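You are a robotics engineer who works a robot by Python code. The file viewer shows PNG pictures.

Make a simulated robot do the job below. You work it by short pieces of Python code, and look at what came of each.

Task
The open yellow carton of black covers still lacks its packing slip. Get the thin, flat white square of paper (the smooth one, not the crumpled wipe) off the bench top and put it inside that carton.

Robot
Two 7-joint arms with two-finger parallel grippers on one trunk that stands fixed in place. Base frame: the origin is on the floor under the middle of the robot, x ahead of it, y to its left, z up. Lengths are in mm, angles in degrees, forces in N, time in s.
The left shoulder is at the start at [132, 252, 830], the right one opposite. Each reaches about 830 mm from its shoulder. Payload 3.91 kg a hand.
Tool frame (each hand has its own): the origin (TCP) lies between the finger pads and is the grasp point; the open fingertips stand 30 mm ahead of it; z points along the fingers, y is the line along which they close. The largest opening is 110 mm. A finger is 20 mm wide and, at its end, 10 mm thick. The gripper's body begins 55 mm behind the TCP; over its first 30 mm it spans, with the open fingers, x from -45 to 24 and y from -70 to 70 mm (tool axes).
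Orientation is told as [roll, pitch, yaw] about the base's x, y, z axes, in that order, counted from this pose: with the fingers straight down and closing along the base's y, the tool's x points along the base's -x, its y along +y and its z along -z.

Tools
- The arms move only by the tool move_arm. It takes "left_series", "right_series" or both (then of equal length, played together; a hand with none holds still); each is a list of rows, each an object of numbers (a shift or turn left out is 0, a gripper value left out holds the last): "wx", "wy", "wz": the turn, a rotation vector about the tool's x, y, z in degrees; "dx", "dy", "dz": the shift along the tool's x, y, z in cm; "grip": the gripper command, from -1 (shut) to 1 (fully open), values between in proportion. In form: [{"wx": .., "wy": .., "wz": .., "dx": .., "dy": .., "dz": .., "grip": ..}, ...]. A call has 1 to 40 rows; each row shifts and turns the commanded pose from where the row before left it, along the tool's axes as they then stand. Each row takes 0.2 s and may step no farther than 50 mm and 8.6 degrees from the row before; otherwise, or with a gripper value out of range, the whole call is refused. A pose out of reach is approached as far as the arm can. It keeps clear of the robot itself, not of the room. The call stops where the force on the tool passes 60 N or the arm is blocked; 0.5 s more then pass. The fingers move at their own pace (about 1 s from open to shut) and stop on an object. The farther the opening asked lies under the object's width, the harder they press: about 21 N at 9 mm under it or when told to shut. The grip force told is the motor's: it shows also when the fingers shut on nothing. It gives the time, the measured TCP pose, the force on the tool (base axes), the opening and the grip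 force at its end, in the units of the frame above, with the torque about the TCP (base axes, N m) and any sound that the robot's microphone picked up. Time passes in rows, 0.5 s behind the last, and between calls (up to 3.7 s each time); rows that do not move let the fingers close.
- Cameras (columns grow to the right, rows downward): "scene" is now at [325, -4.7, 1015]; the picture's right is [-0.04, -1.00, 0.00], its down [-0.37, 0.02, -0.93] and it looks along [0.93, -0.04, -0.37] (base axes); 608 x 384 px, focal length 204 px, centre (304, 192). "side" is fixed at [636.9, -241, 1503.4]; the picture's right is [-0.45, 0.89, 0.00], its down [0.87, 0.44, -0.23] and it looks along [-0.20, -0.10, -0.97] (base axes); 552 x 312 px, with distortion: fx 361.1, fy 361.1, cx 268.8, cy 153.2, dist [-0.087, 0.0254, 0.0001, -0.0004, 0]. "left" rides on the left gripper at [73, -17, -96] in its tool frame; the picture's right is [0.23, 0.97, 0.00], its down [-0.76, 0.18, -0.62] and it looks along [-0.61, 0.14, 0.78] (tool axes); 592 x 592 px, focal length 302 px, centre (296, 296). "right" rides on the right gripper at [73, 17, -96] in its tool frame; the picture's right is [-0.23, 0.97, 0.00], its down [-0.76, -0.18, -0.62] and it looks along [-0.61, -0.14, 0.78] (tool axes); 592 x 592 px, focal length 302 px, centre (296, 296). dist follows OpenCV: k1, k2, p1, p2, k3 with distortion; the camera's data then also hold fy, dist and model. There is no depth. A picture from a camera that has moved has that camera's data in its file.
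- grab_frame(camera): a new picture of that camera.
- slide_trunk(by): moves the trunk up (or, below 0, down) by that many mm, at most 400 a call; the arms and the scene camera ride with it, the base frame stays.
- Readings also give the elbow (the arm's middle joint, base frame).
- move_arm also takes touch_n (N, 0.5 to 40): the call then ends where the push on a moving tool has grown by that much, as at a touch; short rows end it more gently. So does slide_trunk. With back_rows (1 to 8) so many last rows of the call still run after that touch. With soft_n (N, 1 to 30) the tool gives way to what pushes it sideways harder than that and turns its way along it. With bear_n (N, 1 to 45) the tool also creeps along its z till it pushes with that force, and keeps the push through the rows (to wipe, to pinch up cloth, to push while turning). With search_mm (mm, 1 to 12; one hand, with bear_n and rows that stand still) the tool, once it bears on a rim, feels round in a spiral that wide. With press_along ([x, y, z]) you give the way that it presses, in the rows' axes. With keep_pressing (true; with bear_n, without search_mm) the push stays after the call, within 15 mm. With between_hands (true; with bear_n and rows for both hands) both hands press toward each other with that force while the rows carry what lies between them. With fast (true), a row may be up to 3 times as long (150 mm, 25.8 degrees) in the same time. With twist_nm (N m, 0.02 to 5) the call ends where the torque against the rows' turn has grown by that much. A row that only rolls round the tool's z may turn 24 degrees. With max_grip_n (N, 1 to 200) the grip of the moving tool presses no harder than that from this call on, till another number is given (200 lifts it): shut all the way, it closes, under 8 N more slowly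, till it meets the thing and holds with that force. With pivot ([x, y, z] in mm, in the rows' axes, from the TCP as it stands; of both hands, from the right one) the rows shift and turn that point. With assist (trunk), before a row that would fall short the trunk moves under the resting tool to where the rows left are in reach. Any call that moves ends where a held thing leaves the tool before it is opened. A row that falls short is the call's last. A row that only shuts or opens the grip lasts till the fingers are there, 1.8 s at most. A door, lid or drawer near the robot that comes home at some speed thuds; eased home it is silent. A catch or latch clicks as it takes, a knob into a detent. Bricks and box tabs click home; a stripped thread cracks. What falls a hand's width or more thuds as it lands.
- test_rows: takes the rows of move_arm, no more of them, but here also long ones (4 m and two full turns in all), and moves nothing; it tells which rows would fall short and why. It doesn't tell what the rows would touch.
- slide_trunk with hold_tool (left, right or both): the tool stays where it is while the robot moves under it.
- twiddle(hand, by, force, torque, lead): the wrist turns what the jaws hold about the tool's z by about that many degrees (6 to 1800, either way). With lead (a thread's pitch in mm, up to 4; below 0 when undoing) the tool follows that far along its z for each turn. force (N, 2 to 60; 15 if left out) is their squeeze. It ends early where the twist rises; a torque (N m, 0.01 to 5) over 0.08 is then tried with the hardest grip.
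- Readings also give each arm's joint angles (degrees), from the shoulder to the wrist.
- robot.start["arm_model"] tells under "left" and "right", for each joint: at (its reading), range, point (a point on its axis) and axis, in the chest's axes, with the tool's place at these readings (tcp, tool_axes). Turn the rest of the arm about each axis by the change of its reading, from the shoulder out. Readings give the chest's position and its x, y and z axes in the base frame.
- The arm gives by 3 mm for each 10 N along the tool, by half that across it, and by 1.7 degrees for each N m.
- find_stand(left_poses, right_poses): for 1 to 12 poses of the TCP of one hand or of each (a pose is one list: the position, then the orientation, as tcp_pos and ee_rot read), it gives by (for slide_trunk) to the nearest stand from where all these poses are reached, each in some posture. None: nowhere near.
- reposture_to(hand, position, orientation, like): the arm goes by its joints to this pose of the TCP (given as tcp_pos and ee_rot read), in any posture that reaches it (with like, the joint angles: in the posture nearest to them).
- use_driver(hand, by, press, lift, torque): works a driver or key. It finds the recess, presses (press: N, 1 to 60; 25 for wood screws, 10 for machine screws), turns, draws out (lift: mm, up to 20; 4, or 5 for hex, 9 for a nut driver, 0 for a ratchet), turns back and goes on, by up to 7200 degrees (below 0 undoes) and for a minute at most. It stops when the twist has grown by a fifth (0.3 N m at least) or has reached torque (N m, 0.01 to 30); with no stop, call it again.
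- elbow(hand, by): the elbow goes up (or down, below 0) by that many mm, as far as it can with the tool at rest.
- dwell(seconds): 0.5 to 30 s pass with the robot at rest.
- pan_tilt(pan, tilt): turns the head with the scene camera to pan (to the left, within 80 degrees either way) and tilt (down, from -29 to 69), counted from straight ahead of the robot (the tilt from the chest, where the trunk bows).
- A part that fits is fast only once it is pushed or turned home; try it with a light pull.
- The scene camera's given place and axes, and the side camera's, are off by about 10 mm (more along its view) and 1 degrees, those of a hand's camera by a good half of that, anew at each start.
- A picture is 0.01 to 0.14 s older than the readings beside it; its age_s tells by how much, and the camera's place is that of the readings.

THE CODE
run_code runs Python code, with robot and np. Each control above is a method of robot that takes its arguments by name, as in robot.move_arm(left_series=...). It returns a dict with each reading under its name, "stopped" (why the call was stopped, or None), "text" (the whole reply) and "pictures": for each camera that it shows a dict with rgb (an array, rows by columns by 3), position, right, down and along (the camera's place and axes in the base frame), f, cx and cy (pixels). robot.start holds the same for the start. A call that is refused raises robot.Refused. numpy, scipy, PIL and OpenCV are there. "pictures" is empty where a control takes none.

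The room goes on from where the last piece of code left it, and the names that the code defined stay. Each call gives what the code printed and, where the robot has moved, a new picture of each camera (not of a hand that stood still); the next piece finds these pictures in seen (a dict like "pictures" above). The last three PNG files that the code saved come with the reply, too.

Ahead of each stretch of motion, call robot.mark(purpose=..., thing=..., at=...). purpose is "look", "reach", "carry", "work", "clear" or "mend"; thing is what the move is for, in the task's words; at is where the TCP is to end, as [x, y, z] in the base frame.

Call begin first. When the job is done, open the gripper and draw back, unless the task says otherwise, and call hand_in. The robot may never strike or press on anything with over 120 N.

Request:
begin()

```text
The code runs in /workdir/runs/start0.
time_s: 0.0
left_tcp_pos: [466.2, -12.6, 980.7]
left_ee_rot: [0.0, 0.0, 0.0]
left_wrist_force: [-0.7, 0.0, 0.2]
left_wrist_torque: [-0.02, 0.02, 0.01]
left_finger_gap: 110.3
left_grip_force: 0.1
left_joint angles: [169.3, 5.0, -73.2, 74.6, 121.0, -115.2, 82.0]
left_elbow: [404.1, 253.2, 1026.0]
right_tcp_pos: [389.9, -478.3, 969.7]
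right_ee_rot: [-0.1, -0.1, 0.0]
right_wrist_force: [-0.2, 0.4, -0.2]
right_wrist_torque: [0.02, -0.02, 0.03]
right_finger_gap: 110.3
right_grip_force: 0.1
right_joint angles: [56.6, 120.9, 19.9, 95.6, 127.2, -115.2, 16.5]
right_elbow: [125.9, -534.1, 1011.6]
trunk travel left (down, up): [-100.0, 414.0]
chest position: [118.4, -0.5, 844.6]
chest axes: [[0.7084, 0.0, -0.7059], [0.0, 1.0, 0.0], [0.7059, 0.0, 0.7084]]
head pan, tilt: [-2.5, 21.4]
at 0 s; pictures: scene, right, left, side
```

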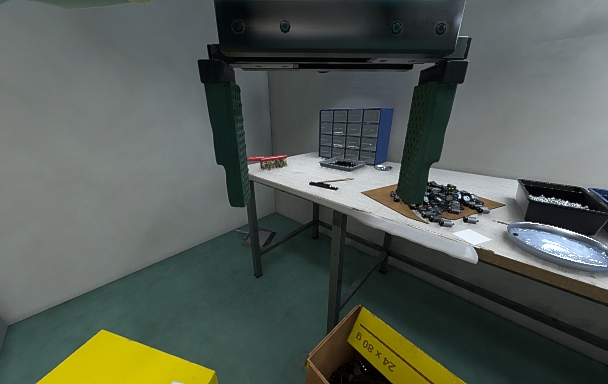

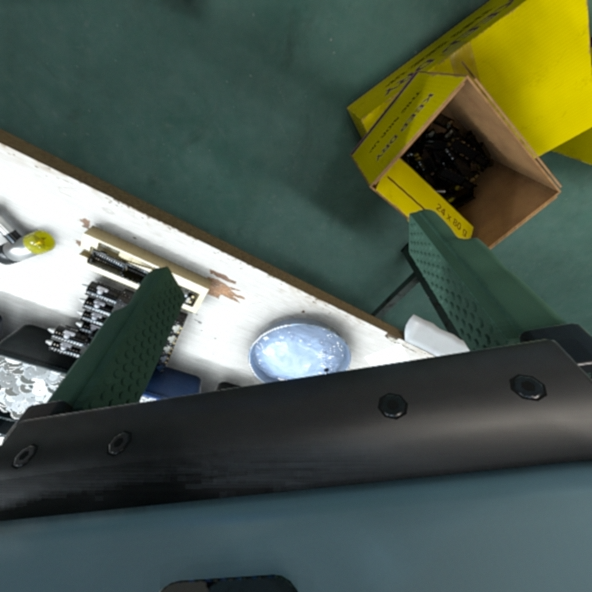

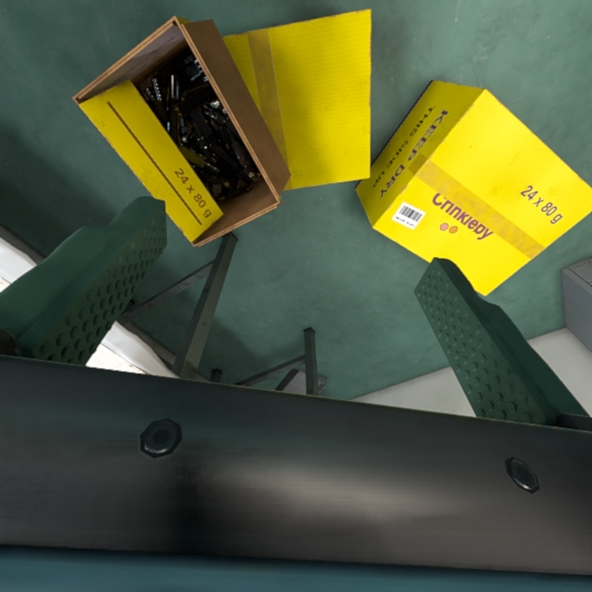

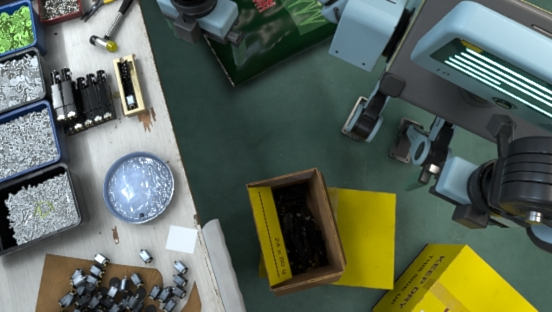

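```python
from PIL import Image
import cv2
S=robot.start
print(S.keys())
for k,p in S['pictures'].items():
    print(k,{a:(b if a!='rgb' else b.shape) for a,b in p.items()})
print(S['arm_model'])
def crop(p,box,sc,name):
    im=Image.fromarray(p['rgb']).crop(box)
    im=im.resize((im.width*sc,im.height*sc),Image.BICUBIC); im.save(name)
crop(S['pictures']['side'],(110,160,290,312),6,'a.png')
crop(S['pictures']['scene'],(400,180,560,290),7,'b.png')
crop(S['pictures']['side'],(0,0,552,312),3,'c.png')
```

```text
dict_keys(['stopped', 'text', 'time_s', 'left_tcp_pos', 'left_ee_rot', 'left_wrist_force', 'left_wrist_torque', 'left_finger_gap', 'left_grip_force', 'left_joint angles', 'left_elbow', 'right_tcp_pos', 'right_ee_rot', 'right_wrist_force', 'right_wrist_torque', 'right_finger_gap', 'right_grip_force', 'right_joint angles', 'right_elbow', 'trunk travel left (down, up)', 'chest position', 'chest axes', 'head pan, tilt', 'pictures', 'arm_model'])
scene {'position': array([ 325. ,   -4.7, 1015. ]), 'right': array([-0.0438, -0.999 ,  0.    ]), 'down': array([-0.3651,  0.016 , -0.9308]), 'along': array([ 0.9299, -0.0408, -0.3655]), 'f': 203.8, 'cx': 304.0, 'cy': 192.0, 'age_s': 0.042, 'rgb': (384, 608, 3)}
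right {'position': array([ 315.9, -461.7, 1064.6]), 'right': array([ 0.2294,  0.9734, -0.0014]), 'down': array([ 0.7615, -0.1786,  0.6231]), 'along': array([ 0.6063, -0.1439, -0.7821]), 'f': 302.5, 'cx': 296.0, 'cy': 296.0, 'age_s': 0.018, 'rgb': (592, 592, 3)}
left {'position': array([ 393.9,  -29.6, 1075.1]), 'right': array([-2.282e-01,  9.736e-01,  6.000e-04]), 'down': array([0.7611, 0.178 , 0.6237]), 'along': array([ 0.6071,  0.1428, -0.7817]), 'f': 302.5, 'cx': 296.0, 'cy': 296.0, 'age_s': 0.048, 'rgb': (592, 592, 3)}
side {'position': array([ 636.9, -241. , 1503.4]), 'right': array([-0.447 ,  0.8945,  0.    ]), 'down': array([ 0.8707,  0.4351, -0.2292]), 'along': array([-0.205 , -0.1024, -0.9734]), 'f': 361.1, 'cx': 268.8, 'cy': 153.2, 'fy': 361.1, 'dist': array([-0.087 ,  0.0254,  0.0001, -0.0004,  0.    ]), 'model': 'radial', 'age_s': 0.042, 'rgb': (312, 552, 3)}
{'left': {'at': [169.27, 5.01, -73.16, 74.64, 121.01, -115.17, 81.97], 'range': [[-66.0, 170.0], [-23.0, 147.0], [-147.0, 147.0], [2.0, 144.0], [-164.0, 164.0], [-115.0, 115.0], [-172.0, 172.0]], 'point': [[20.0, 182.0, 0.0], [20.0, 252.0, 0.0], [38.5, 260.7, 97.7], [73.6, 252.5, 329.8], [60.5, 174.5, 395.4], [16.5, -12.8, 477.0], [55.3, -12.8, 438.1]], 'axis': [[0.0, -1.0, 0.0], [-0.9825, 0.0, 0.1861], [-0.1854, -0.0873, -0.9788], [0.9451, -0.2887, -0.1533], [0.2104, 0.8962, -0.3905], [-0.7013, -0.1399, -0.699], [-0.7059, -0.0002, 0.7083]], 'slides': [False, False, False, False, False, False, False], 'tcp': [150.6, -12.7, 342.4], 'tool_axes': [[-0.7083, -0.0002, -0.7059], [-0.0003, 1.0, -0.0001], [0.7059, 0.0002, -0.7083]]}, 'right': {'at': [56.58, 120.93, 19.91, 95.56, 127.16, -115.16, 16.55], 'range': [[-66.0, 170.0], [-23.0, 147.0], [-147.0, 147.0], [2.0, 144.0], [-164.0, 164.0], [-115.0, 115.0], [-172.0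, 172.0]], 'point': [[20.0, -182.0, 0.0], [20.0, -252.0, 0.0], [-22.8, -337.6, 28.3], [-114.5, -532.2, 122.6], [-95.7, -532.0, 223.6], [-30.0, -478.3, 414.5], [8.8, -478.3, 375.6]], 'axis': [[0.0, -1.0, 0.0], [-0.5508, 0.0, -0.8347], [-0.429, -0.8578, 0.2831], [-0.8608, 0.4832, 0.1599], [0.3142, 0.2573, 0.9138], [0.2008, -0.9588, 0.2009], [0.7062, -0.0005, -0.708]], 'slides': [False, False, False, False, False, False, False], 'tcp': [104.2, -478.4, 280.0], 'tool_axes': [[-0.708, 0.0008, -0.7062], [0.0009, 1.0, 0.0002], [0.7062, -0.0005, -0.708]]}}
at 0 s; pictures: a.png, b.png, c.png
```

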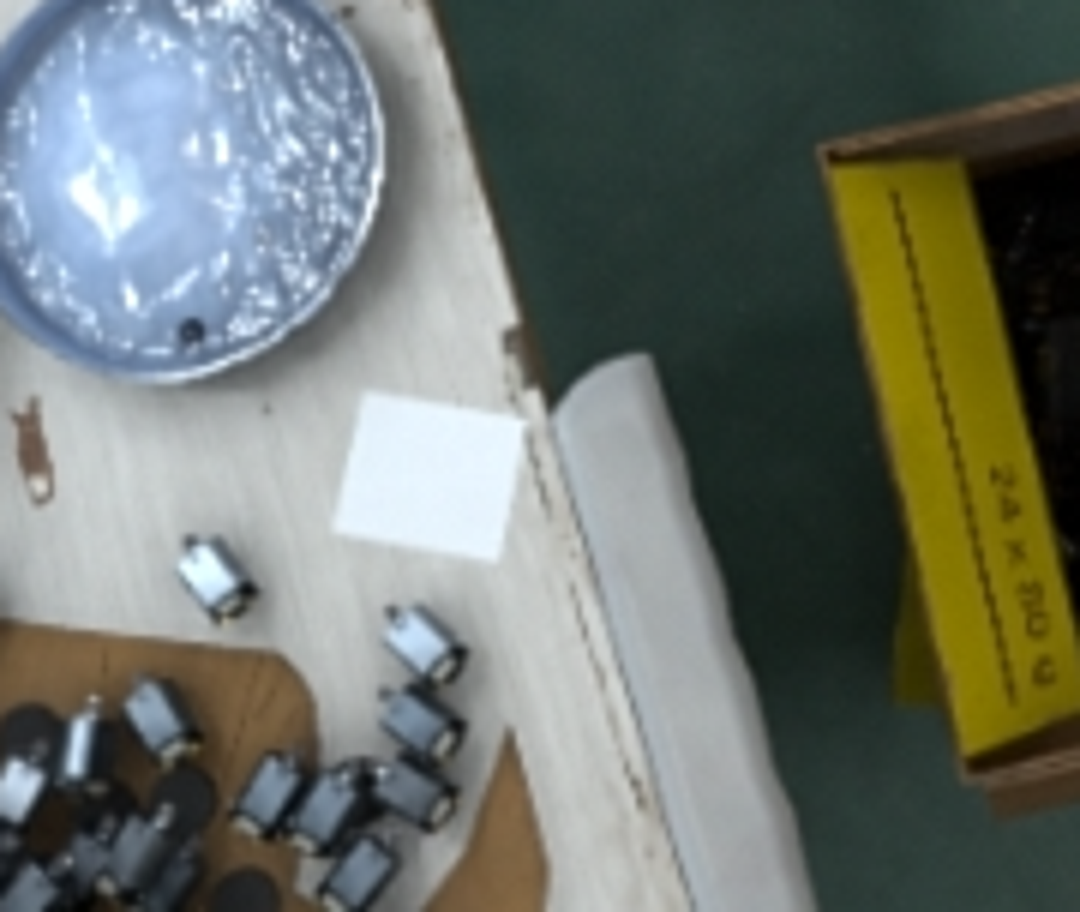

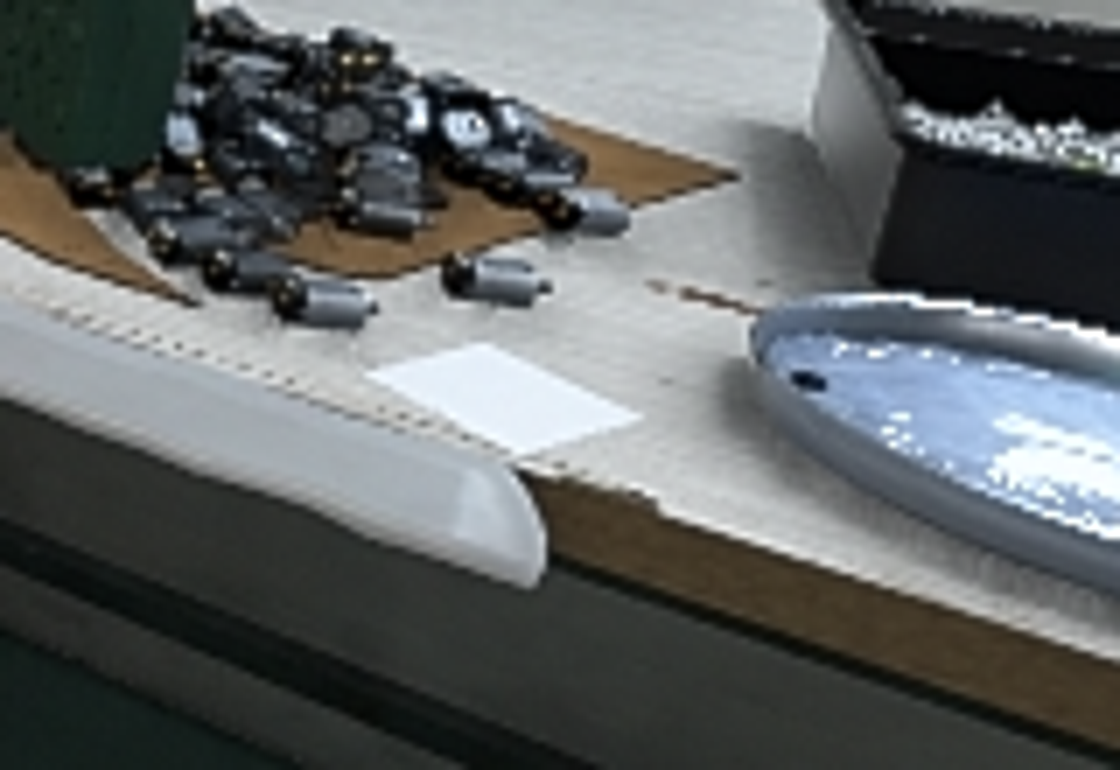

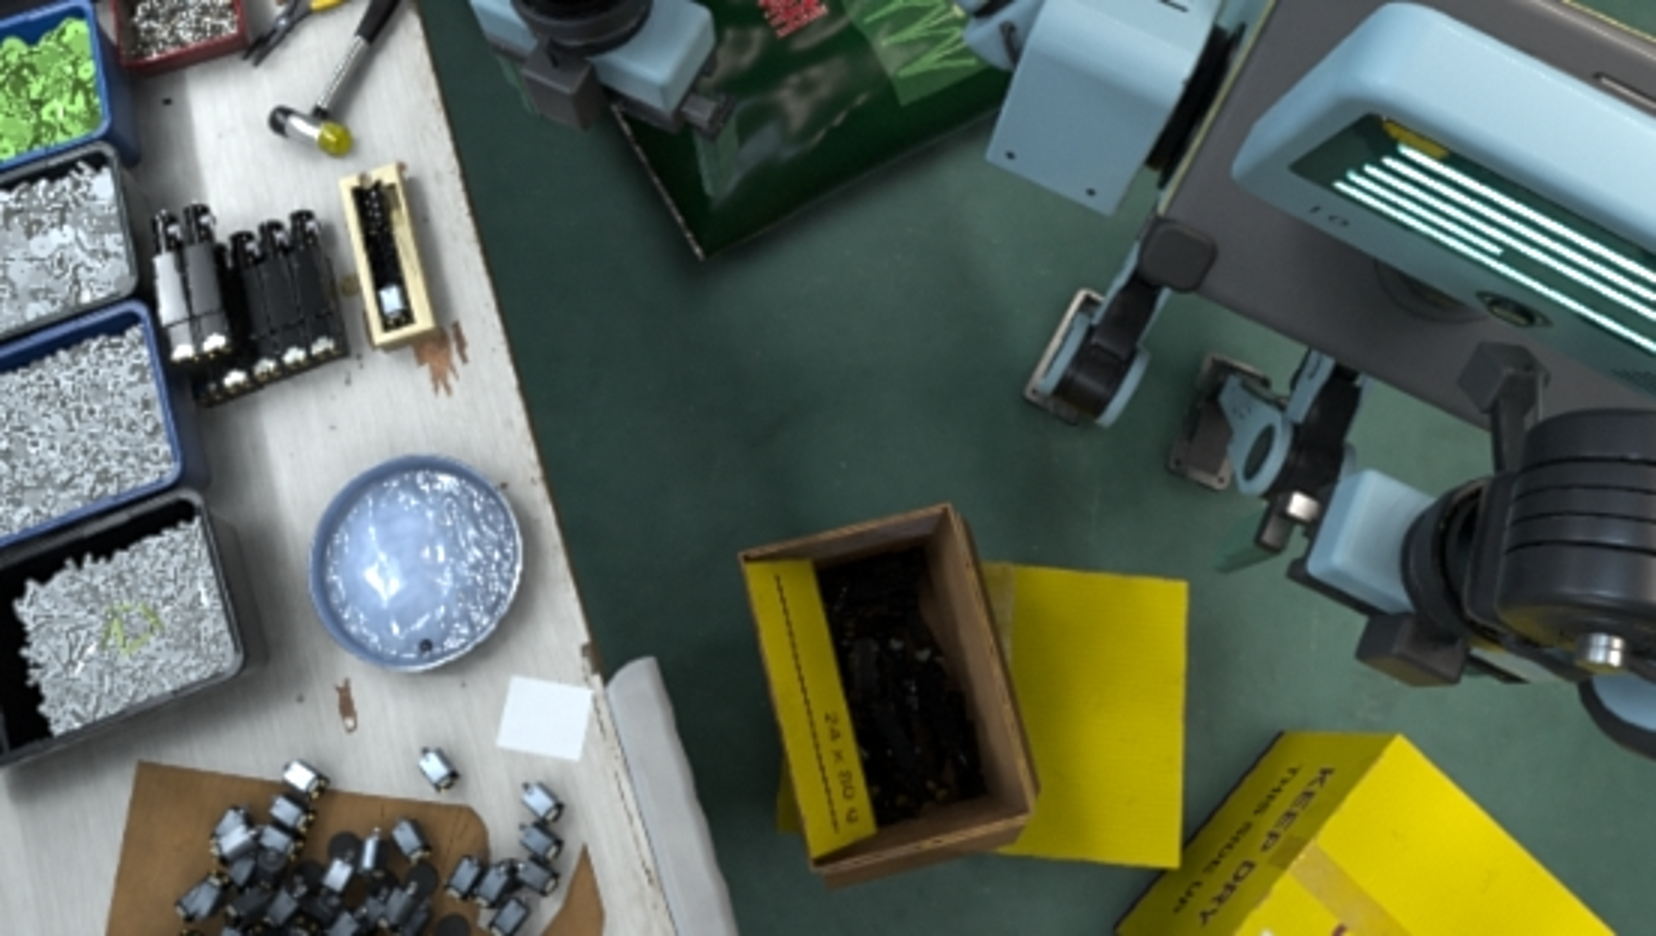

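```python
from scipy.spatial.transform import Rotation as Rot
np.set_printoptions(precision=1,suppress=True)
def ray(p,u,v):
    x=(u-p['cx'])/p['f']; y=(v-p['cy'])/p.get('fy',p['f'])
    if 'dist' in p:
        K=np.array([[p['f'],0,p['cx']],[0,p['fy'],p['cy']],[0,0,1]])
        x,y=cv2.undistortPoints(np.array([[[u,v]]],float),K,np.array(p['dist']))[0,0]
    d=p['along']+x*p['right']+y*p['down']
    return np.array(p['position'],float),d/np.linalg.norm(d)
def tri(*rs):
    A=np.zeros((3,3));b=np.zeros(3)
    for o,d in rs:
        M=np.eye(3)-np.outer(d,d);A+=M;b+=M@o
    X=np.linalg.solve(A,b)
    return X,[round(float(np.linalg.norm(np.cross(X-o,d))),1) for o,d in rs]
def onz(p,u,v,z):
    o,d=ray(p,u,v);return o+d*(z-o[2])/d[2]
def proj(p,X):
    X=np.array(X,float)-p['position'];x=X@p['right']/(X@p['along']);y=X@p['down']/(X@p['along'])
    if 'dist' in p:
        k=p['dist'];r=x*x+y*y;s=1+k[0]*r+k[1]*r*r;x*=s;y*=s
    return np.array([p['cx']+p['f']*x,p['cy']+p['f']*y])
P=S['pictures']
sd=[(368,391),(526,421),(498,562),(333,531),(553,415)]
sc=[(643,415),(522,458),(367,375),(486,342),(513,466)]
for a,b in zip(sd,sc):
    print(tri(ray(P['side'],110+a[0]/6-.5,160+a[1]/6-.5),ray(P['scene'],400+b[0]/7-.5,180+b[1]/7-.5)))
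print('carton')
side=[(740,553),(950,505),(1036,812),(815,872)]
left=[(73,98),(176,16),(280,205),(194,246)]
right=[(372,187),(470,77),(561,190),(490,248)]
for a,b,c in zip(side,left,right):
    print(tri(ray(P['side'],a[0]/3,a[1]/3),ray(P['left'],*b),ray(P['right'],*c)))
crop(P['right'],(330,0,592,300),4,'a.png')
crop(P['left'],(50,0,390,280),4,'b.png')
crop(P['scene'],(280,130,608,384),4,'c.png')
```

```text
(array([ 699.7, -438.7,  748.5]), [6.7, 6.7])
(array([ 683.9, -385.6,  745.2]), [7.0, 7.0])
(array([ 730.5, -371.1,  745.6]), [6.4, 6.4])
(array([ 747.1, -426.4,  746.9]), [6.4, 6.4])
(array([ 678.1, -377.8,  746.7]), [6.6, 6.6])
carton
(array([ 532.6, -365.9,  495.2]), [3.4, 3.7, 4.3])
(array([ 398.5, -206. ,  486.8]), [2.9, 7.6, 4.9])
(array([628. , -11.7, 484.2]), [5.5, 6.1, 3.0])
(array([ 737.7, -159.7,  515.2]), [22.1, 9.2, 30.4])
at 0 s; pictures: a.png, b.png, c.png
```

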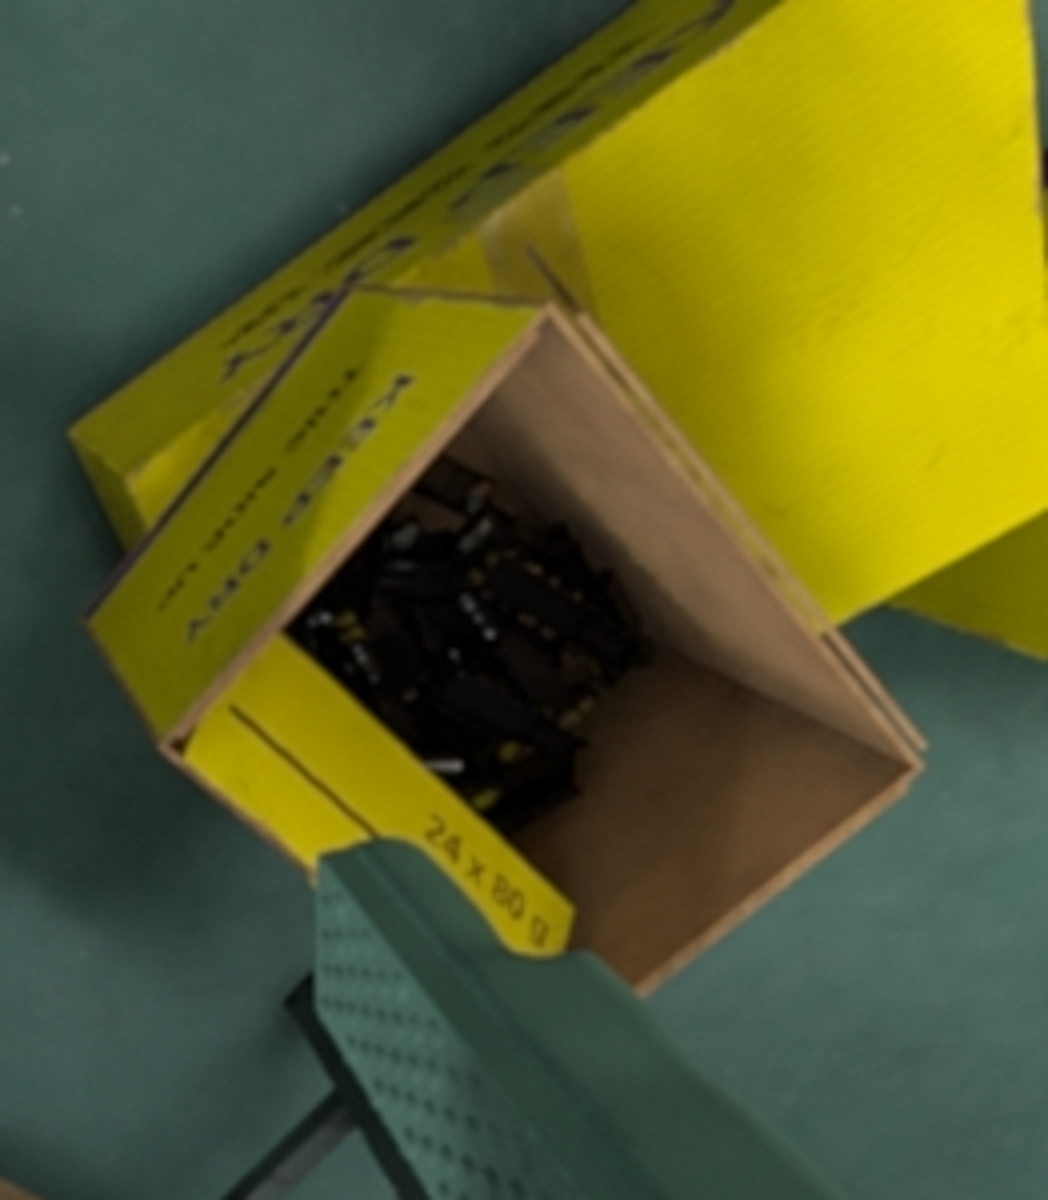

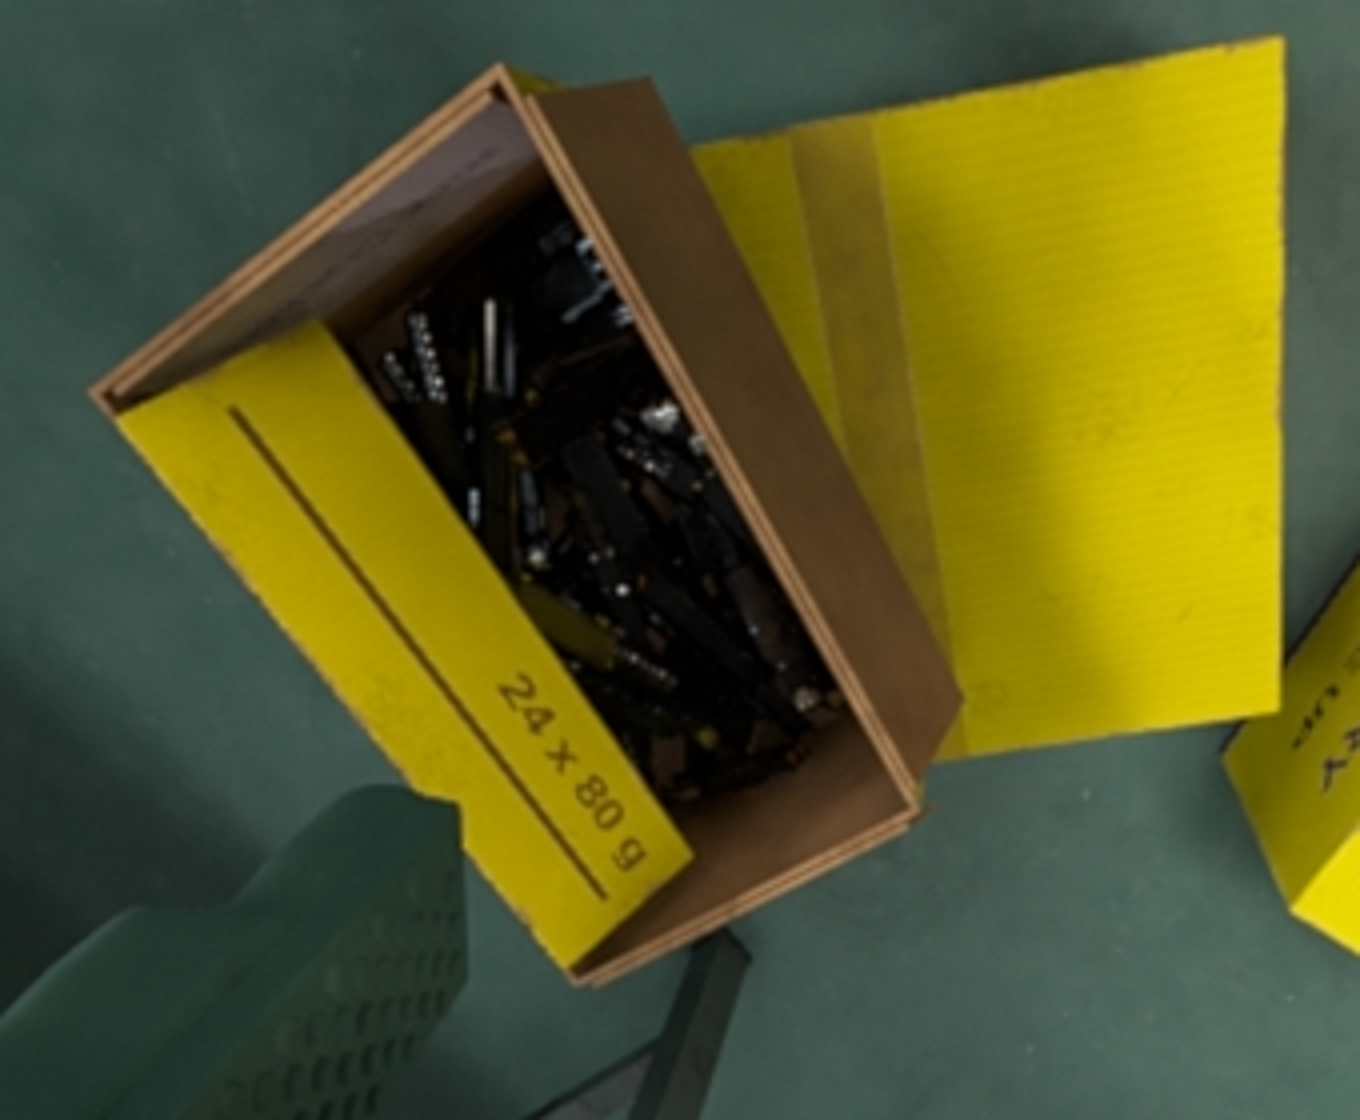

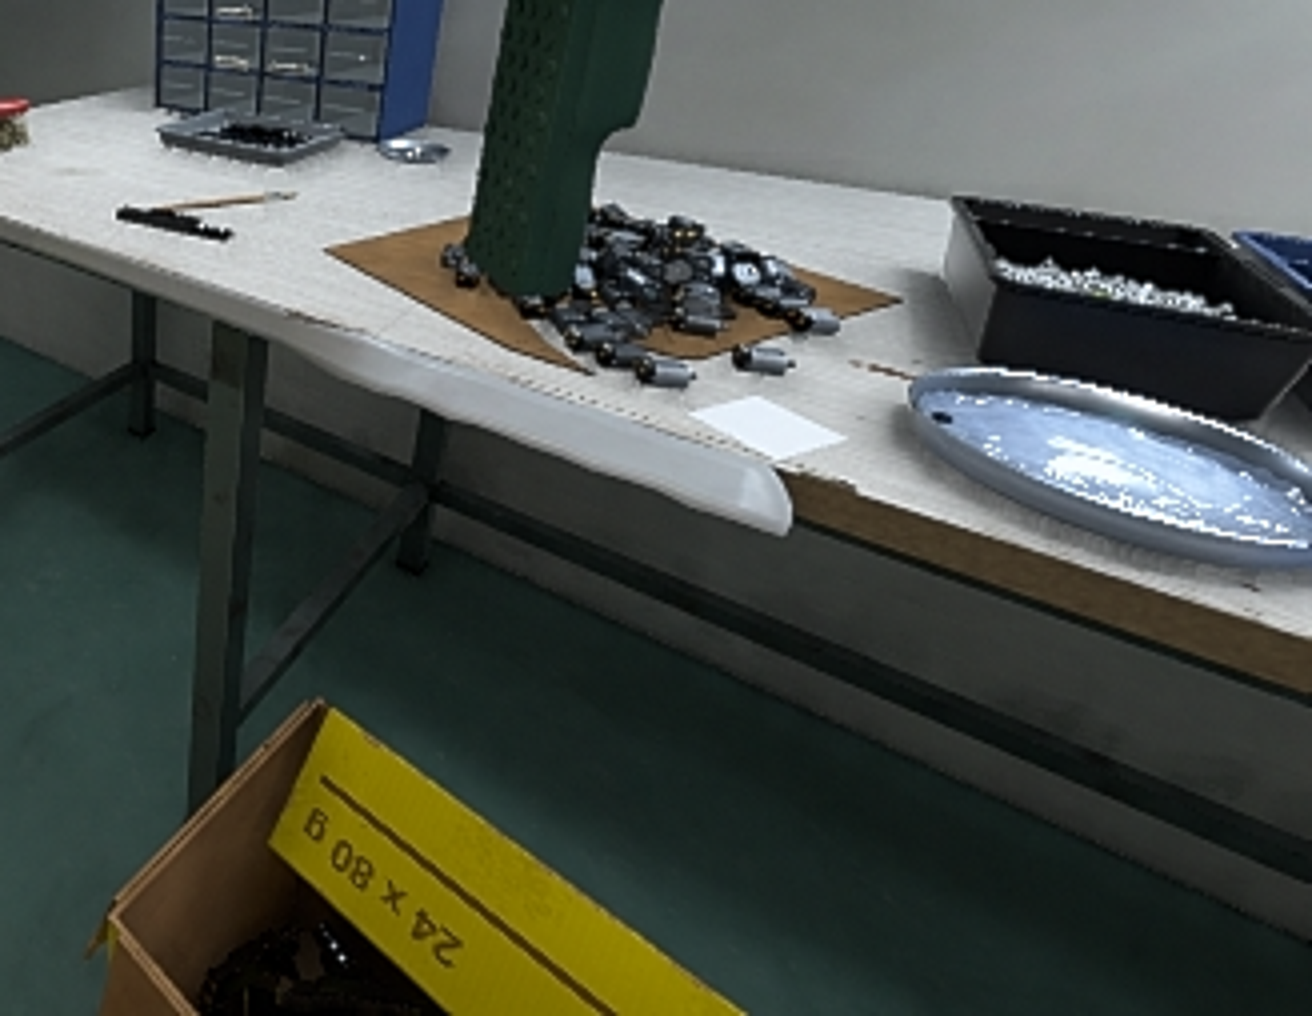

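```python
from PIL import ImageDraw
def projN(p,X):
    X=X-p['position'];z=X@p['along'];x=X@p['right']/z;y=X@p['down']/z
    if 'dist' in p:
        k=p['dist'];r=x*x+y*y;s=1+k[0]*r+k[1]*r*r;x=x*s;y=y*s
    return p['cx']+p['f']*x,p['cy']+p['f']*y
def ortho(p,z,x0,x1,y0,y1,sc,name,step=20):
    # up = +x, left = +y
    xs=x1-np.arange(int((x1-x0)*sc))/sc; ys=y1-np.arange(int((y1-y0)*sc))/sc
    X=np.stack(list(np.meshgrid(xs,ys,indexing='ij'))+[np.full((len(xs),len(ys)),z)],-1)
    u,v=projN(p,X)
    im=cv2.remap(p['rgb'],u.astype(np.float32),v.astype(np.float32),cv2.INTER_CUBIC)
    im=Image.fromarray(im);d=ImageDraw.Draw(im)
    for x in range(int(np.ceil(x0/step)*step),int(x1),step):
        d.text((2,(x1-x)*sc-5),str(x),fill=(255,0,0))
        for y in range(int(np.ceil(y0/step)*step),int(y1),step):
            c=((y1-y)*sc,(x1-x)*sc);d.ellipse([c[0]-1,c[1]-1,c[0]+1,c[1]+1],fill=(255,0,0))
    for y in range(int(np.ceil(y0/step)*step),int(y1),step):
        d.text(((y1-y)*sc-12,2),str(y),fill=(255,0,0))
    im.save(name)
ortho(P['side'],746,540,860,-600,-280,3,'a.png')
ortho(P['scene'],746,540,860,-600,-280,3,'b.png')
ortho(P['right'],746,440,760,-640,-280,3,'c.png')
e=[onz(P['side'],a/3,b/3,746) for a,b in [(415,0),(480,250),(545,490),(590,640)]]
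print(np.array(e)); d=e[-1]-e[0];print(np.degrees(np.arctan2(d[1],d[0])))
print([onz(P['side'],110+a[0]/6-.5,160+a[1]/6-.5,746) for a in sd])
```

```text
[[ 274.1 -781.5  746. ]
 [ 441.8 -616.1  746. ]
 [ 581.2 -478.3  746. ]
 [ 659.8 -397.6  746. ]]
44.86326759770588
[array([ 704.8, -434.5,  746. ]), array([ 688.7, -380.5,  746. ]), array([ 734.7, -366.3,  746. ]), array([ 751.6, -421.9,  746. ]), array([ 682.7, -373.1,  746. ])]
at 0 s; pictures: a.png, b.png, c.png
```

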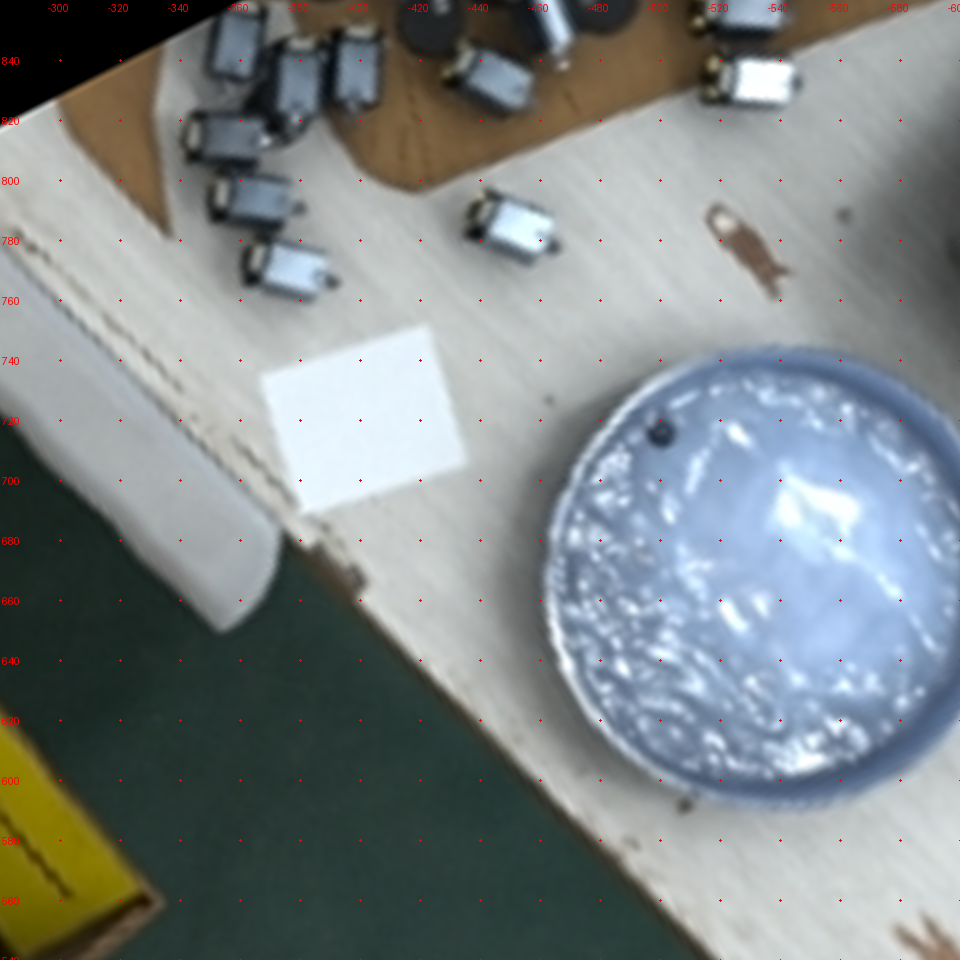

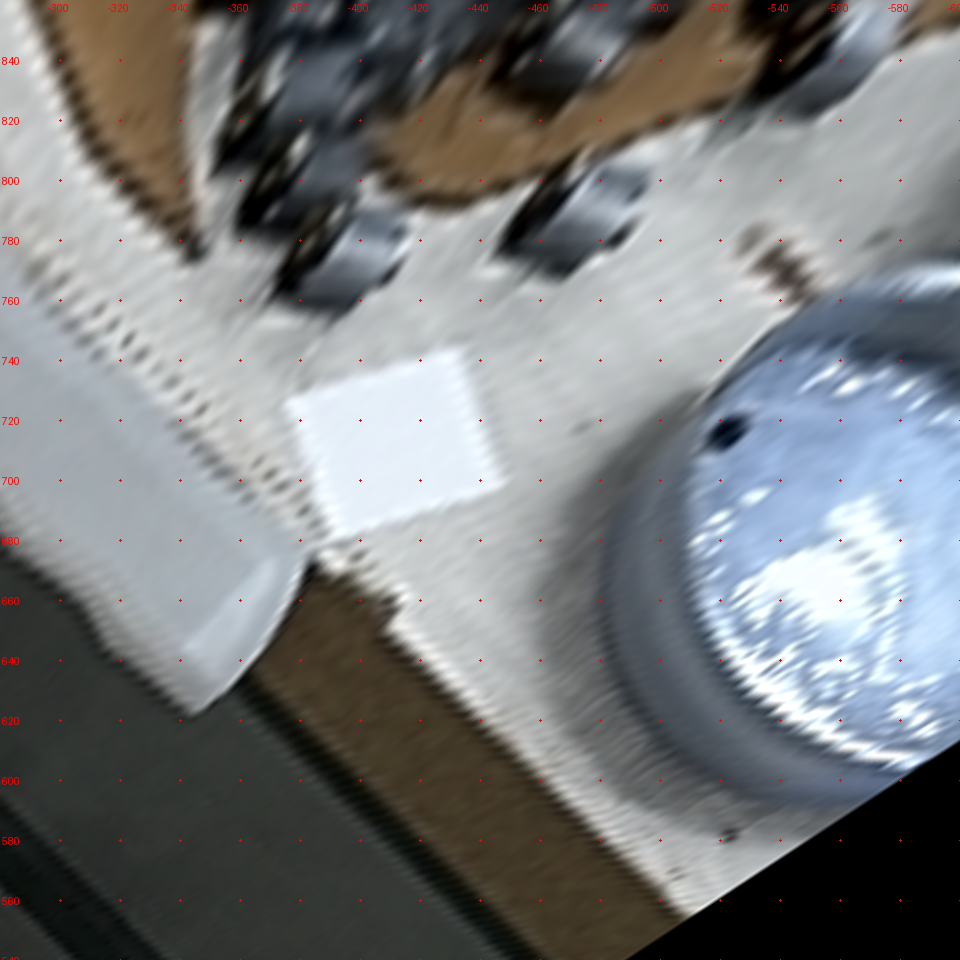

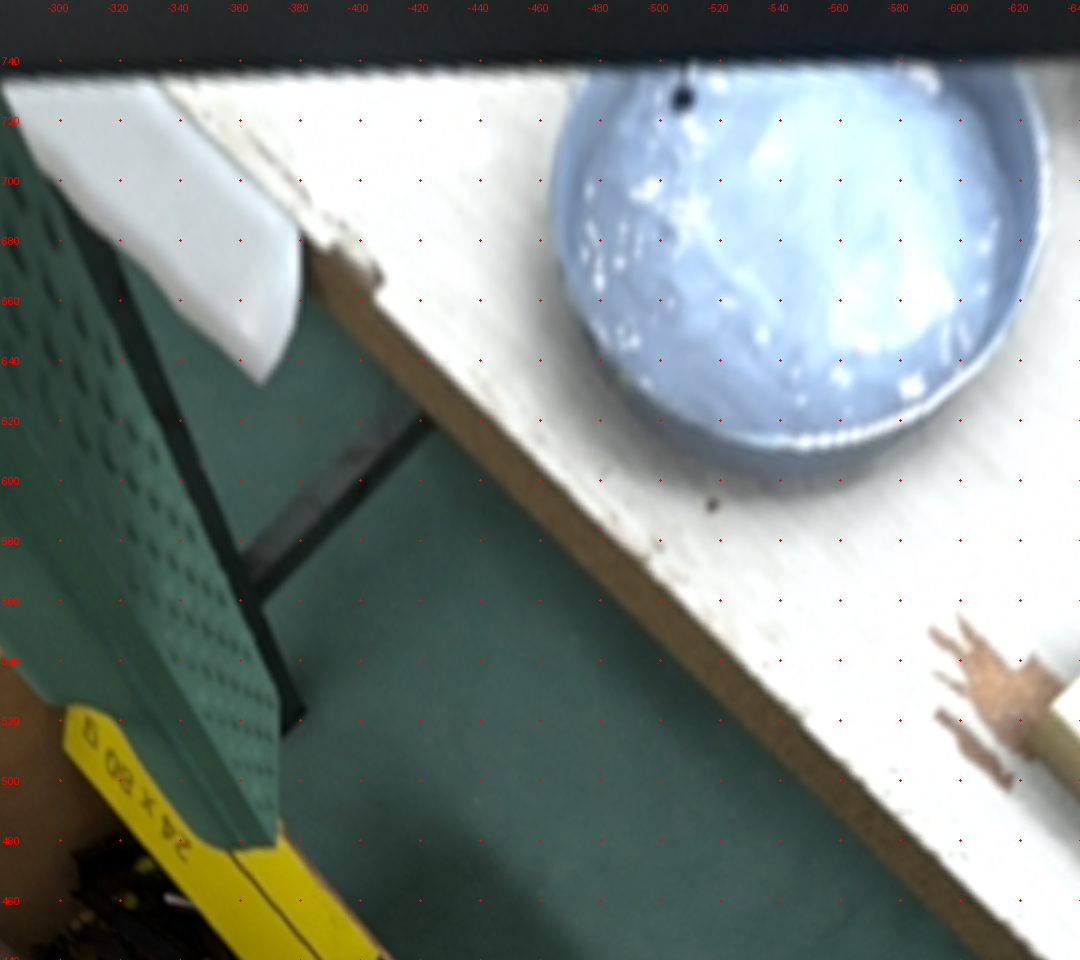

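```python
from scipy.spatial.transform import Slerp
R0=np.diag([-1.,1,-1])
def Rm(rpy): return Rot.from_euler('xyz',rpy,degrees=True).as_matrix()@R0
def rpy(R): return Rot.from_matrix(R@R0.T).as_euler('xyz',degrees=True)
def rows_from(p0,R0_,poses):
    rows=[];p=np.array(p0,float);R=R0_
    for q in poses:
        d=R.T@(np.array(q[0])-p)/10; w=Rot.from_matrix(R.T@q[1]).as_rotvec(degrees=True)
        r=dict(dx=float(d[0]),dy=float(d[1]),dz=float(d[2]),wx=float(w[0]),wy=float(w[1]),wz=float(w[2]))
        if len(q)>2 and q[2] is not None: r['grip']=float(q[2])
        rows.append(r);p=np.array(q[0],float);R=q[1]
    return rows
E=np.array([1,1,0])/2**.5; N=np.array([-1,1,0])/2**.5; Z=np.array([0,0,1.])
# strip corner
print('strip',tri(ray(P['side'],110+650/6-.5,160+353/6-.5),ray(P['scene'],400+535/7-.5,180+588/7-.5),ray(P['right'],*proj(P['right'],[632,-367,746]))))
# flap lower corners
print('flap',tri(ray(P['side'],811/3,560/3),ray(P['left'],50+320/4,320/4)))
print('flap',tri(ray(P['side'],877/3,833/3),ray(P['left'],50+692/4,857/4),ray(P['right'],330+574/4,912/4),ray(P['scene'],280+269/4,130+846/4)))
print('far rim',tri(ray(P['side'],815/3,872/3),ray(P['left'],50+578/4,985/4),ray(P['scene'],280+320/4,130+700/4)))
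print('inner bottom corner',tri(ray(P['right'],330+650/4,650/4),ray(P['left'],50+815/4,715/4)))
st=S
p0=np.array(st['right_tcp_pos']);Rr=Rm(st['right_ee_rot'])
Rd=Rm([-45,0,45]);Rp=Rm([-90,0,45])
tip=np.array([722,-408,746.])
c=tip-Rd@np.array([0,-55,30])
poses=[(c-100*Rd[:,2],Rd),(c,Rd),(c+[-55,0,0],Rd),(np.array([656,-402,746])+33*N,Rp),(np.array([656,-402,746])+120*N+30*Z,Rp),(np.array([560,-170,600]),Rm([0,0,40])),(np.array([560,-170,420]),Rm([0,0,40]))]
for q in poses: print(q[0])
r=robot.test_rows(right_series=rows_from(p0,Rr,poses));print(r['text'])
```

```text
strip (array([ 645.1, -361.4,  730.4]), [7.1, 7.1, 2.1])
flap (array([ 497.1, -306.1,  416.7]), [2.5, 2.5])
flap (array([ 707.5, -133.6,  417.7]), [4.1, 7.3, 6.9, 12.9])
far rim (array([ 755.4, -175.9,  494.5]), [4.3, 8.0, 12.4])
inner bottom corner (array([621.9, -72.2, 340.6]), [17.9, 17.9])
[ 629.5 -315.5  799. ]
[ 679.5 -365.5  728.3]
[ 624.5 -365.5  728.3]
[ 632.7 -378.7  746. ]
[ 571.1 -317.1  776. ]
[ 560 -170  600]
[ 560 -170  420]
right hand would fall short: row 5, 6 (row 5: joint 2, 6 at its end (1 is at the shoulder); short by 23.0 mm and 0.0 degrees; another posture of the arm reaches the last pose; with assist the robot looks for a place from which the rows are in reach)
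at 0 s; pictures: scene, side
```

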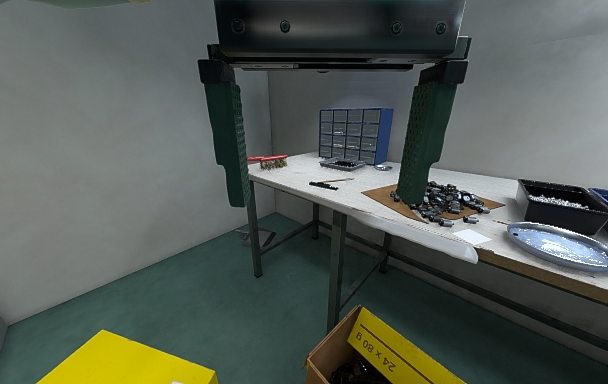

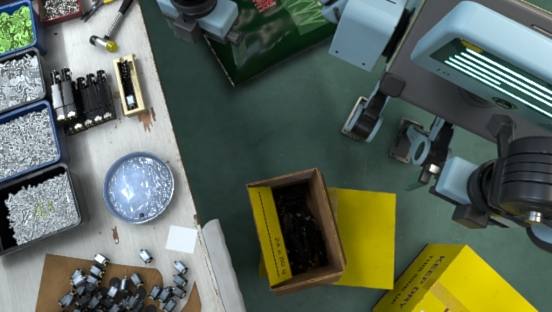

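```python
pin=np.array([656,-402,746])+33*N
def T(hand,poses):
    st_=S
    r=robot.test_rows(**{hand+'_series':rows_from(st_[hand+'_tcp_pos'],Rm(st_[hand+'_ee_rot']),poses)});print(hand,r['text'])
base=[(c-100*Rd[:,2],Rd),(c,Rd),(c+[-55,0,0],Rd),(pin,Rp)]
T('right',base+[(pin+15*N,Rp)])
T('right',base+[(pin+30*N+10*Z,Rp)])
T('right',base+[(pin+50*N+10*Z,Rp)])
T('right',base+[(pin+30*N+15*Z,Rp),(pin+80*N+10*Z,Rm([-65,0,45])),(np.array([575,-230,660]),Rm([-30,0,42])),(np.array([570,-165,560]),Rm([0,0,40])),(np.array([570,-165,420]),Rm([0,0,40]))])
T('left',base+[(pin+120*N+30*Z,Rp),(np.array([570,-165,560]),Rm([0,0,40])),(np.array([570,-165,420]),Rm([0,0,40]))])
# FK/IK model
AM=S['arm_model'];Cp=np.array(S['chest position']);Ca=np.array(S['chest axes']).T
def fk(hand,q,Cp=Cp,Ca=Ca):
    m=AM[hand];R=np.eye(3);t=np.zeros(3);pts=[]
    for i in range(7):
        a=np.array(m['axis'][i]);a=a/np.linalg.norm(a);p=np.array(m['point'][i])
        pts.append(Cp+Ca@(R@p+t))
        Ri=Rot.from_rotvec(a*np.radians(q[i]-m['at'][i])).as_matrix()
        t=t+R@(p-Ri@p);R=R@Ri
    return Cp+Ca@(R@np.array(m['tcp'])+t),Ca@R@np.array(m['tool_axes']).T,np.array(pts)
print(fk('right',AM['right']['at']))
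from scipy.optimize import least_squares
def ik(hand,p,R,q0):
    rg=np.array(AM[hand]['range']);q0=np.clip(q0,rg[:,0]+.01,rg[:,1]-.01)
    def f(q):
        a,b,_=fk(hand,q);return np.r_[a-p,5*Rot.from_matrix(b@R.T).as_rotvec(degrees=True),0.02*(q-q0)]
    s=least_squares(f,q0,bounds=(rg[:,0],rg[:,1]));return s.x,np.linalg.norm(s.fun[:6])
for hand in ['right','left']:
    q=np.array(AM[hand]['at'])
    for p_,R_ in base+[(pin+50*N+10*Z,Rp),(np.array([570,-165,560]),Rm([0,0,40])),(np.array([570,-165,420]),Rm([0,0,40]))]:
        q,e_=ik(hand,p_,R_,q);pts=fk(hand,q)[2];print(hand,q,round(e_,1),pts[3],pts[5])
```

```text
right every row is in reach
right every row is in reach
right every row is in reach
right right hand would fall short: row 9 (row 9: joint 1, 2 at its end (1 is at the shoulder); short by 20.0 mm and 0.0 degrees; another posture of the arm reaches the last pose; with assist the robot looks for a place from which the rows are in reach)
left left hand would fall short: row 1, 2, 3, 4, 5, 6, 7 (row 1: the arm would meet the robot's body; short by 144.0 mm and 24.0 degrees; no clear posture reaches the last pose from here; it does with the tool turned by [-23.0, -19.0, 0.0] degrees about the base axes; with assist the robot looks for a place from which the rows are in reach)
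(array([ 389.9, -478.9,  969.4]), array([[-1.,  0.,  0.],
       [ 0.,  1., -0.],
       [-0., -0., -1.]]), array([[ 132.6, -182.5,  830.5],
       [ 132.6, -252.5,  830.5],
       [ 122.2, -338.1,  880.7],
       [ 123.8, -532.7, 1012.3],
       [ 208.4, -532.5, 1070.6],
       [ 389.7, -478.8, 1159.4],
       [ 389.8, -478.8, 1104.5]]))
right [  7.7 147.   38.3 110.2  80.8 -74.7  20.3] 0.0 [ 326.2 -418.2 1046.6] [ 534.5 -220.5  933.4]
right [ -2.8 145.3  33.8 101.1  72.1 -66.1  19.4] 0.0 [ 358.9 -428.1 1002.5] [ 584.5 -270.5  862.7]
right [  3.2 140.7  31.5 114.2  69.  -69.8  25.4] 0.0 [ 329.5 -451.2 1013.1] [ 529.5 -270.5  862.7]
right [ -10.6  147.    27.6  119.4   26.2 -103.4   49.9] 0.0 [ 383.9 -422.1  970.9] [ 498.3 -244.3  746. ]
right [ -11.7  147.    34.   126.7   28.7 -112.9   49.2] 0.0 [ 386.9 -419.7  968.3] [ 462.9 -209.   756. ]
right [-41.2 145.   70.9 101.2  89.9 -72.9  25.6] 0.0 [ 421.5 -420.1  840.3] [ 570. -165.  750.]
right [-66.  147.   81.5  90.4  71.3 -70.4  21.9] 4.3 [ 406.8 -408.9  721. ] [ 567.2 -169.1  611.3]
left [148.6 -23.  -90.   51.5  77.6 -53.2 127.4] 24.6 [418.8  93.9 900.5] [ 526.5 -194.2  926.9]
left [137.2 -23.  -90.   48.5  67.2 -44.9 125.5] 79.9 [427.   93.9 842.1] [ 553.1 -187.9  847.1]
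left [138.  -23.  -90.   56.   63.2 -49.2 133.9] 62.5 [426.8  93.9 846.4] [ 514.5 -202.1  851.1]
left [117.1 -23.  -82.7  58.8 -14.5 -33.  172. ] 38.4 [414.4  94.1 744.3] [ 494.9 -203.9  751.5]
left [115.9 -22.8 -82.8  65.2 -15.8 -41.1 171.6] 0.0 [413.   95.2 737.9] [ 463.  -208.9  756.1]
left [111.1 -23.  -64.3  47.9  49.9 -98.7 102.6] 0.0 [408.4  96.6 722.9] [ 570.1 -165.   750. ]
left [108.  -23.  -89.9  35.5  66.3 -75.  101.3] 13.1 [395.3  93.9 697.1] [ 561.5 -152.3  613. ]
at 0 s; pictures: scene, side
```

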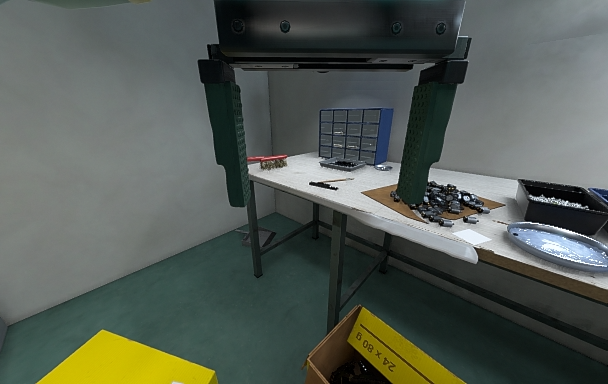

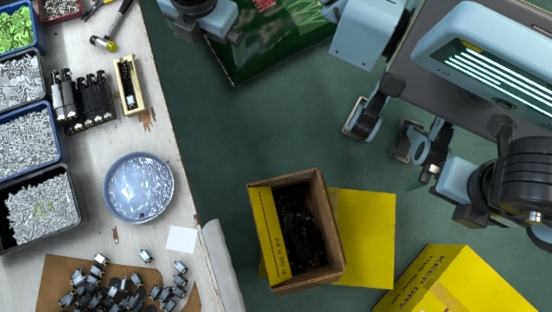

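```python
cur=dict(p=np.array(S['right_tcp_pos'],float),R=Rm(S['right_ee_rot']))
def upd(r):
    cur['p']=np.array(r['right_tcp_pos'],float);cur['R']=Rm(r['right_ee_rot']);cur['r']=r
    print(r['stopped'],{k:r[k] for k in r if k.startswith('right_') or k in('time_s','chest position')})
    return r
def bez(pts,t):
    pts=[np.array(p,float) for p in pts]
    while len(pts)>1: pts=[a+(b-a)*t for a,b in zip(pts,pts[1:])]
    return pts[0]
def curve(pts,Ra,Rb,n,g=None):
    sl=Slerp([0,1],Rot.from_matrix([Ra,Rb]));out=[]
    for i in range(1,n+1):
        t=i/n;s=0.5*t+0.5*(3*t*t-2*t**3)
        out.append((bez(pts,s),sl(s).as_matrix(),None if g is None else g[0]+(g[1]-g[0])*s))
    return out
def chk(rows):
    print(len(rows),'rows; max step',max(10*np.linalg.norm([r['dx'],r['dy'],r['dz']]) for r in rows),max(np.linalg.norm([r['wx'],r['wy'],r['wz']]) for r in rows))
YAW=50
Rd=Rm([-45,0,YAW]);Rp=Rm([-90,0,YAW])
TIP=np.array([0,-55,30.])
tip=np.array([722,-408,746.]);c=tip-Rd@TIP
hov=c-75*Rd[:,2]
path=curve([cur['p'],hov-90*Rd[:,2],hov],cur['R'],Rd,12)
rows=rows_from(cur['p'],cur['R'],path);chk(rows)
t=robot.test_rows(right_series=rows);print(t['text'],hov)
if 'every row' in t['text']:
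    robot.mark(purpose='reach',thing='flat white square of paper',at=hov.tolist())
    r=upd(robot.move_arm(right_series=rows))
```

```text
12 rows; max step 43.23277077246986 6.856580527128637
every row is in reach [ 635.3 -335.3  781.4]
None {'time_s': 3.0, 'right_tcp_pos': [634.1, -334.0, 780.9], 'right_ee_rot': [-45.0, 0.2, 50.0], 'right_wrist_force': [0.3, 0.6, 0.8], 'right_wrist_torque': [0.0, 0.0, 0.01], 'right_finger_gap': 110.3, 'right_grip_force': 0.1, 'right_joint angles': [1.4, 137.8, 44.9, 111.9, 71.7, -77.4, 14.8], 'right_elbow': [325.9, -458.5, 1003.5], 'chest position': [118.3, -0.5, 844.9]}
at 3 s; pictures: scene, right, side
```

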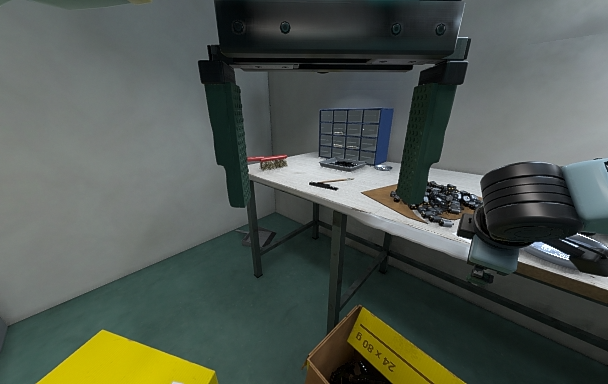

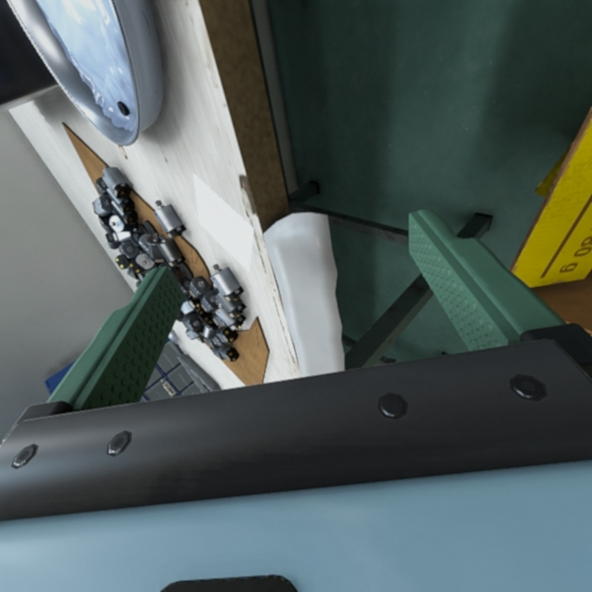

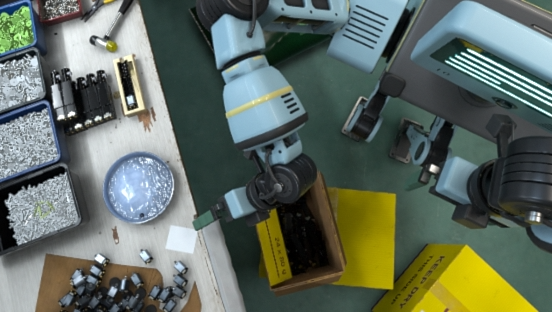

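```python
H=dict(seen);Hp=cur['p'].copy();HR=cur['R'].copy()
def over(p,pts,box,sc,name,gain=None):
    a=p['rgb']
    if gain: a=np.clip((a.astype(float)-gain[0])*gain[1],0,255).astype(np.uint8)
    im=Image.fromarray(a).crop(box);im=im.resize((im.width*sc,im.height*sc),Image.BICUBIC);d=ImageDraw.Draw(im)
    for X in pts:
        u=(proj(p,X)+.5-np.array(box[:2]))*sc;d.ellipse([u[0]-3,u[1]-3,u[0]+3,u[1]+3],outline=(255,0,0))
    im.save(name)
ft=[Hp+HR@np.array([x,y,30.]) for x in(-10,10) for y in(-65,-55,55,65)]
pap=[onz(P['side'],110+a[0]/6-.5,160+a[1]/6-.5,746) for a in sd]
over(H['right'],ft+pap,(120,140,320,340),6,'a.png')
over(H['side'],ft+pap,(150,185,260,275),10,'b.png')
over(H['right'],ft,(380,180,480,280),8,'c.png')
print(H['right']['position'])
```

```text
[ 527.5 -338.8  837.8]
at 3 s; pictures: a.png, b.png, c.png
```

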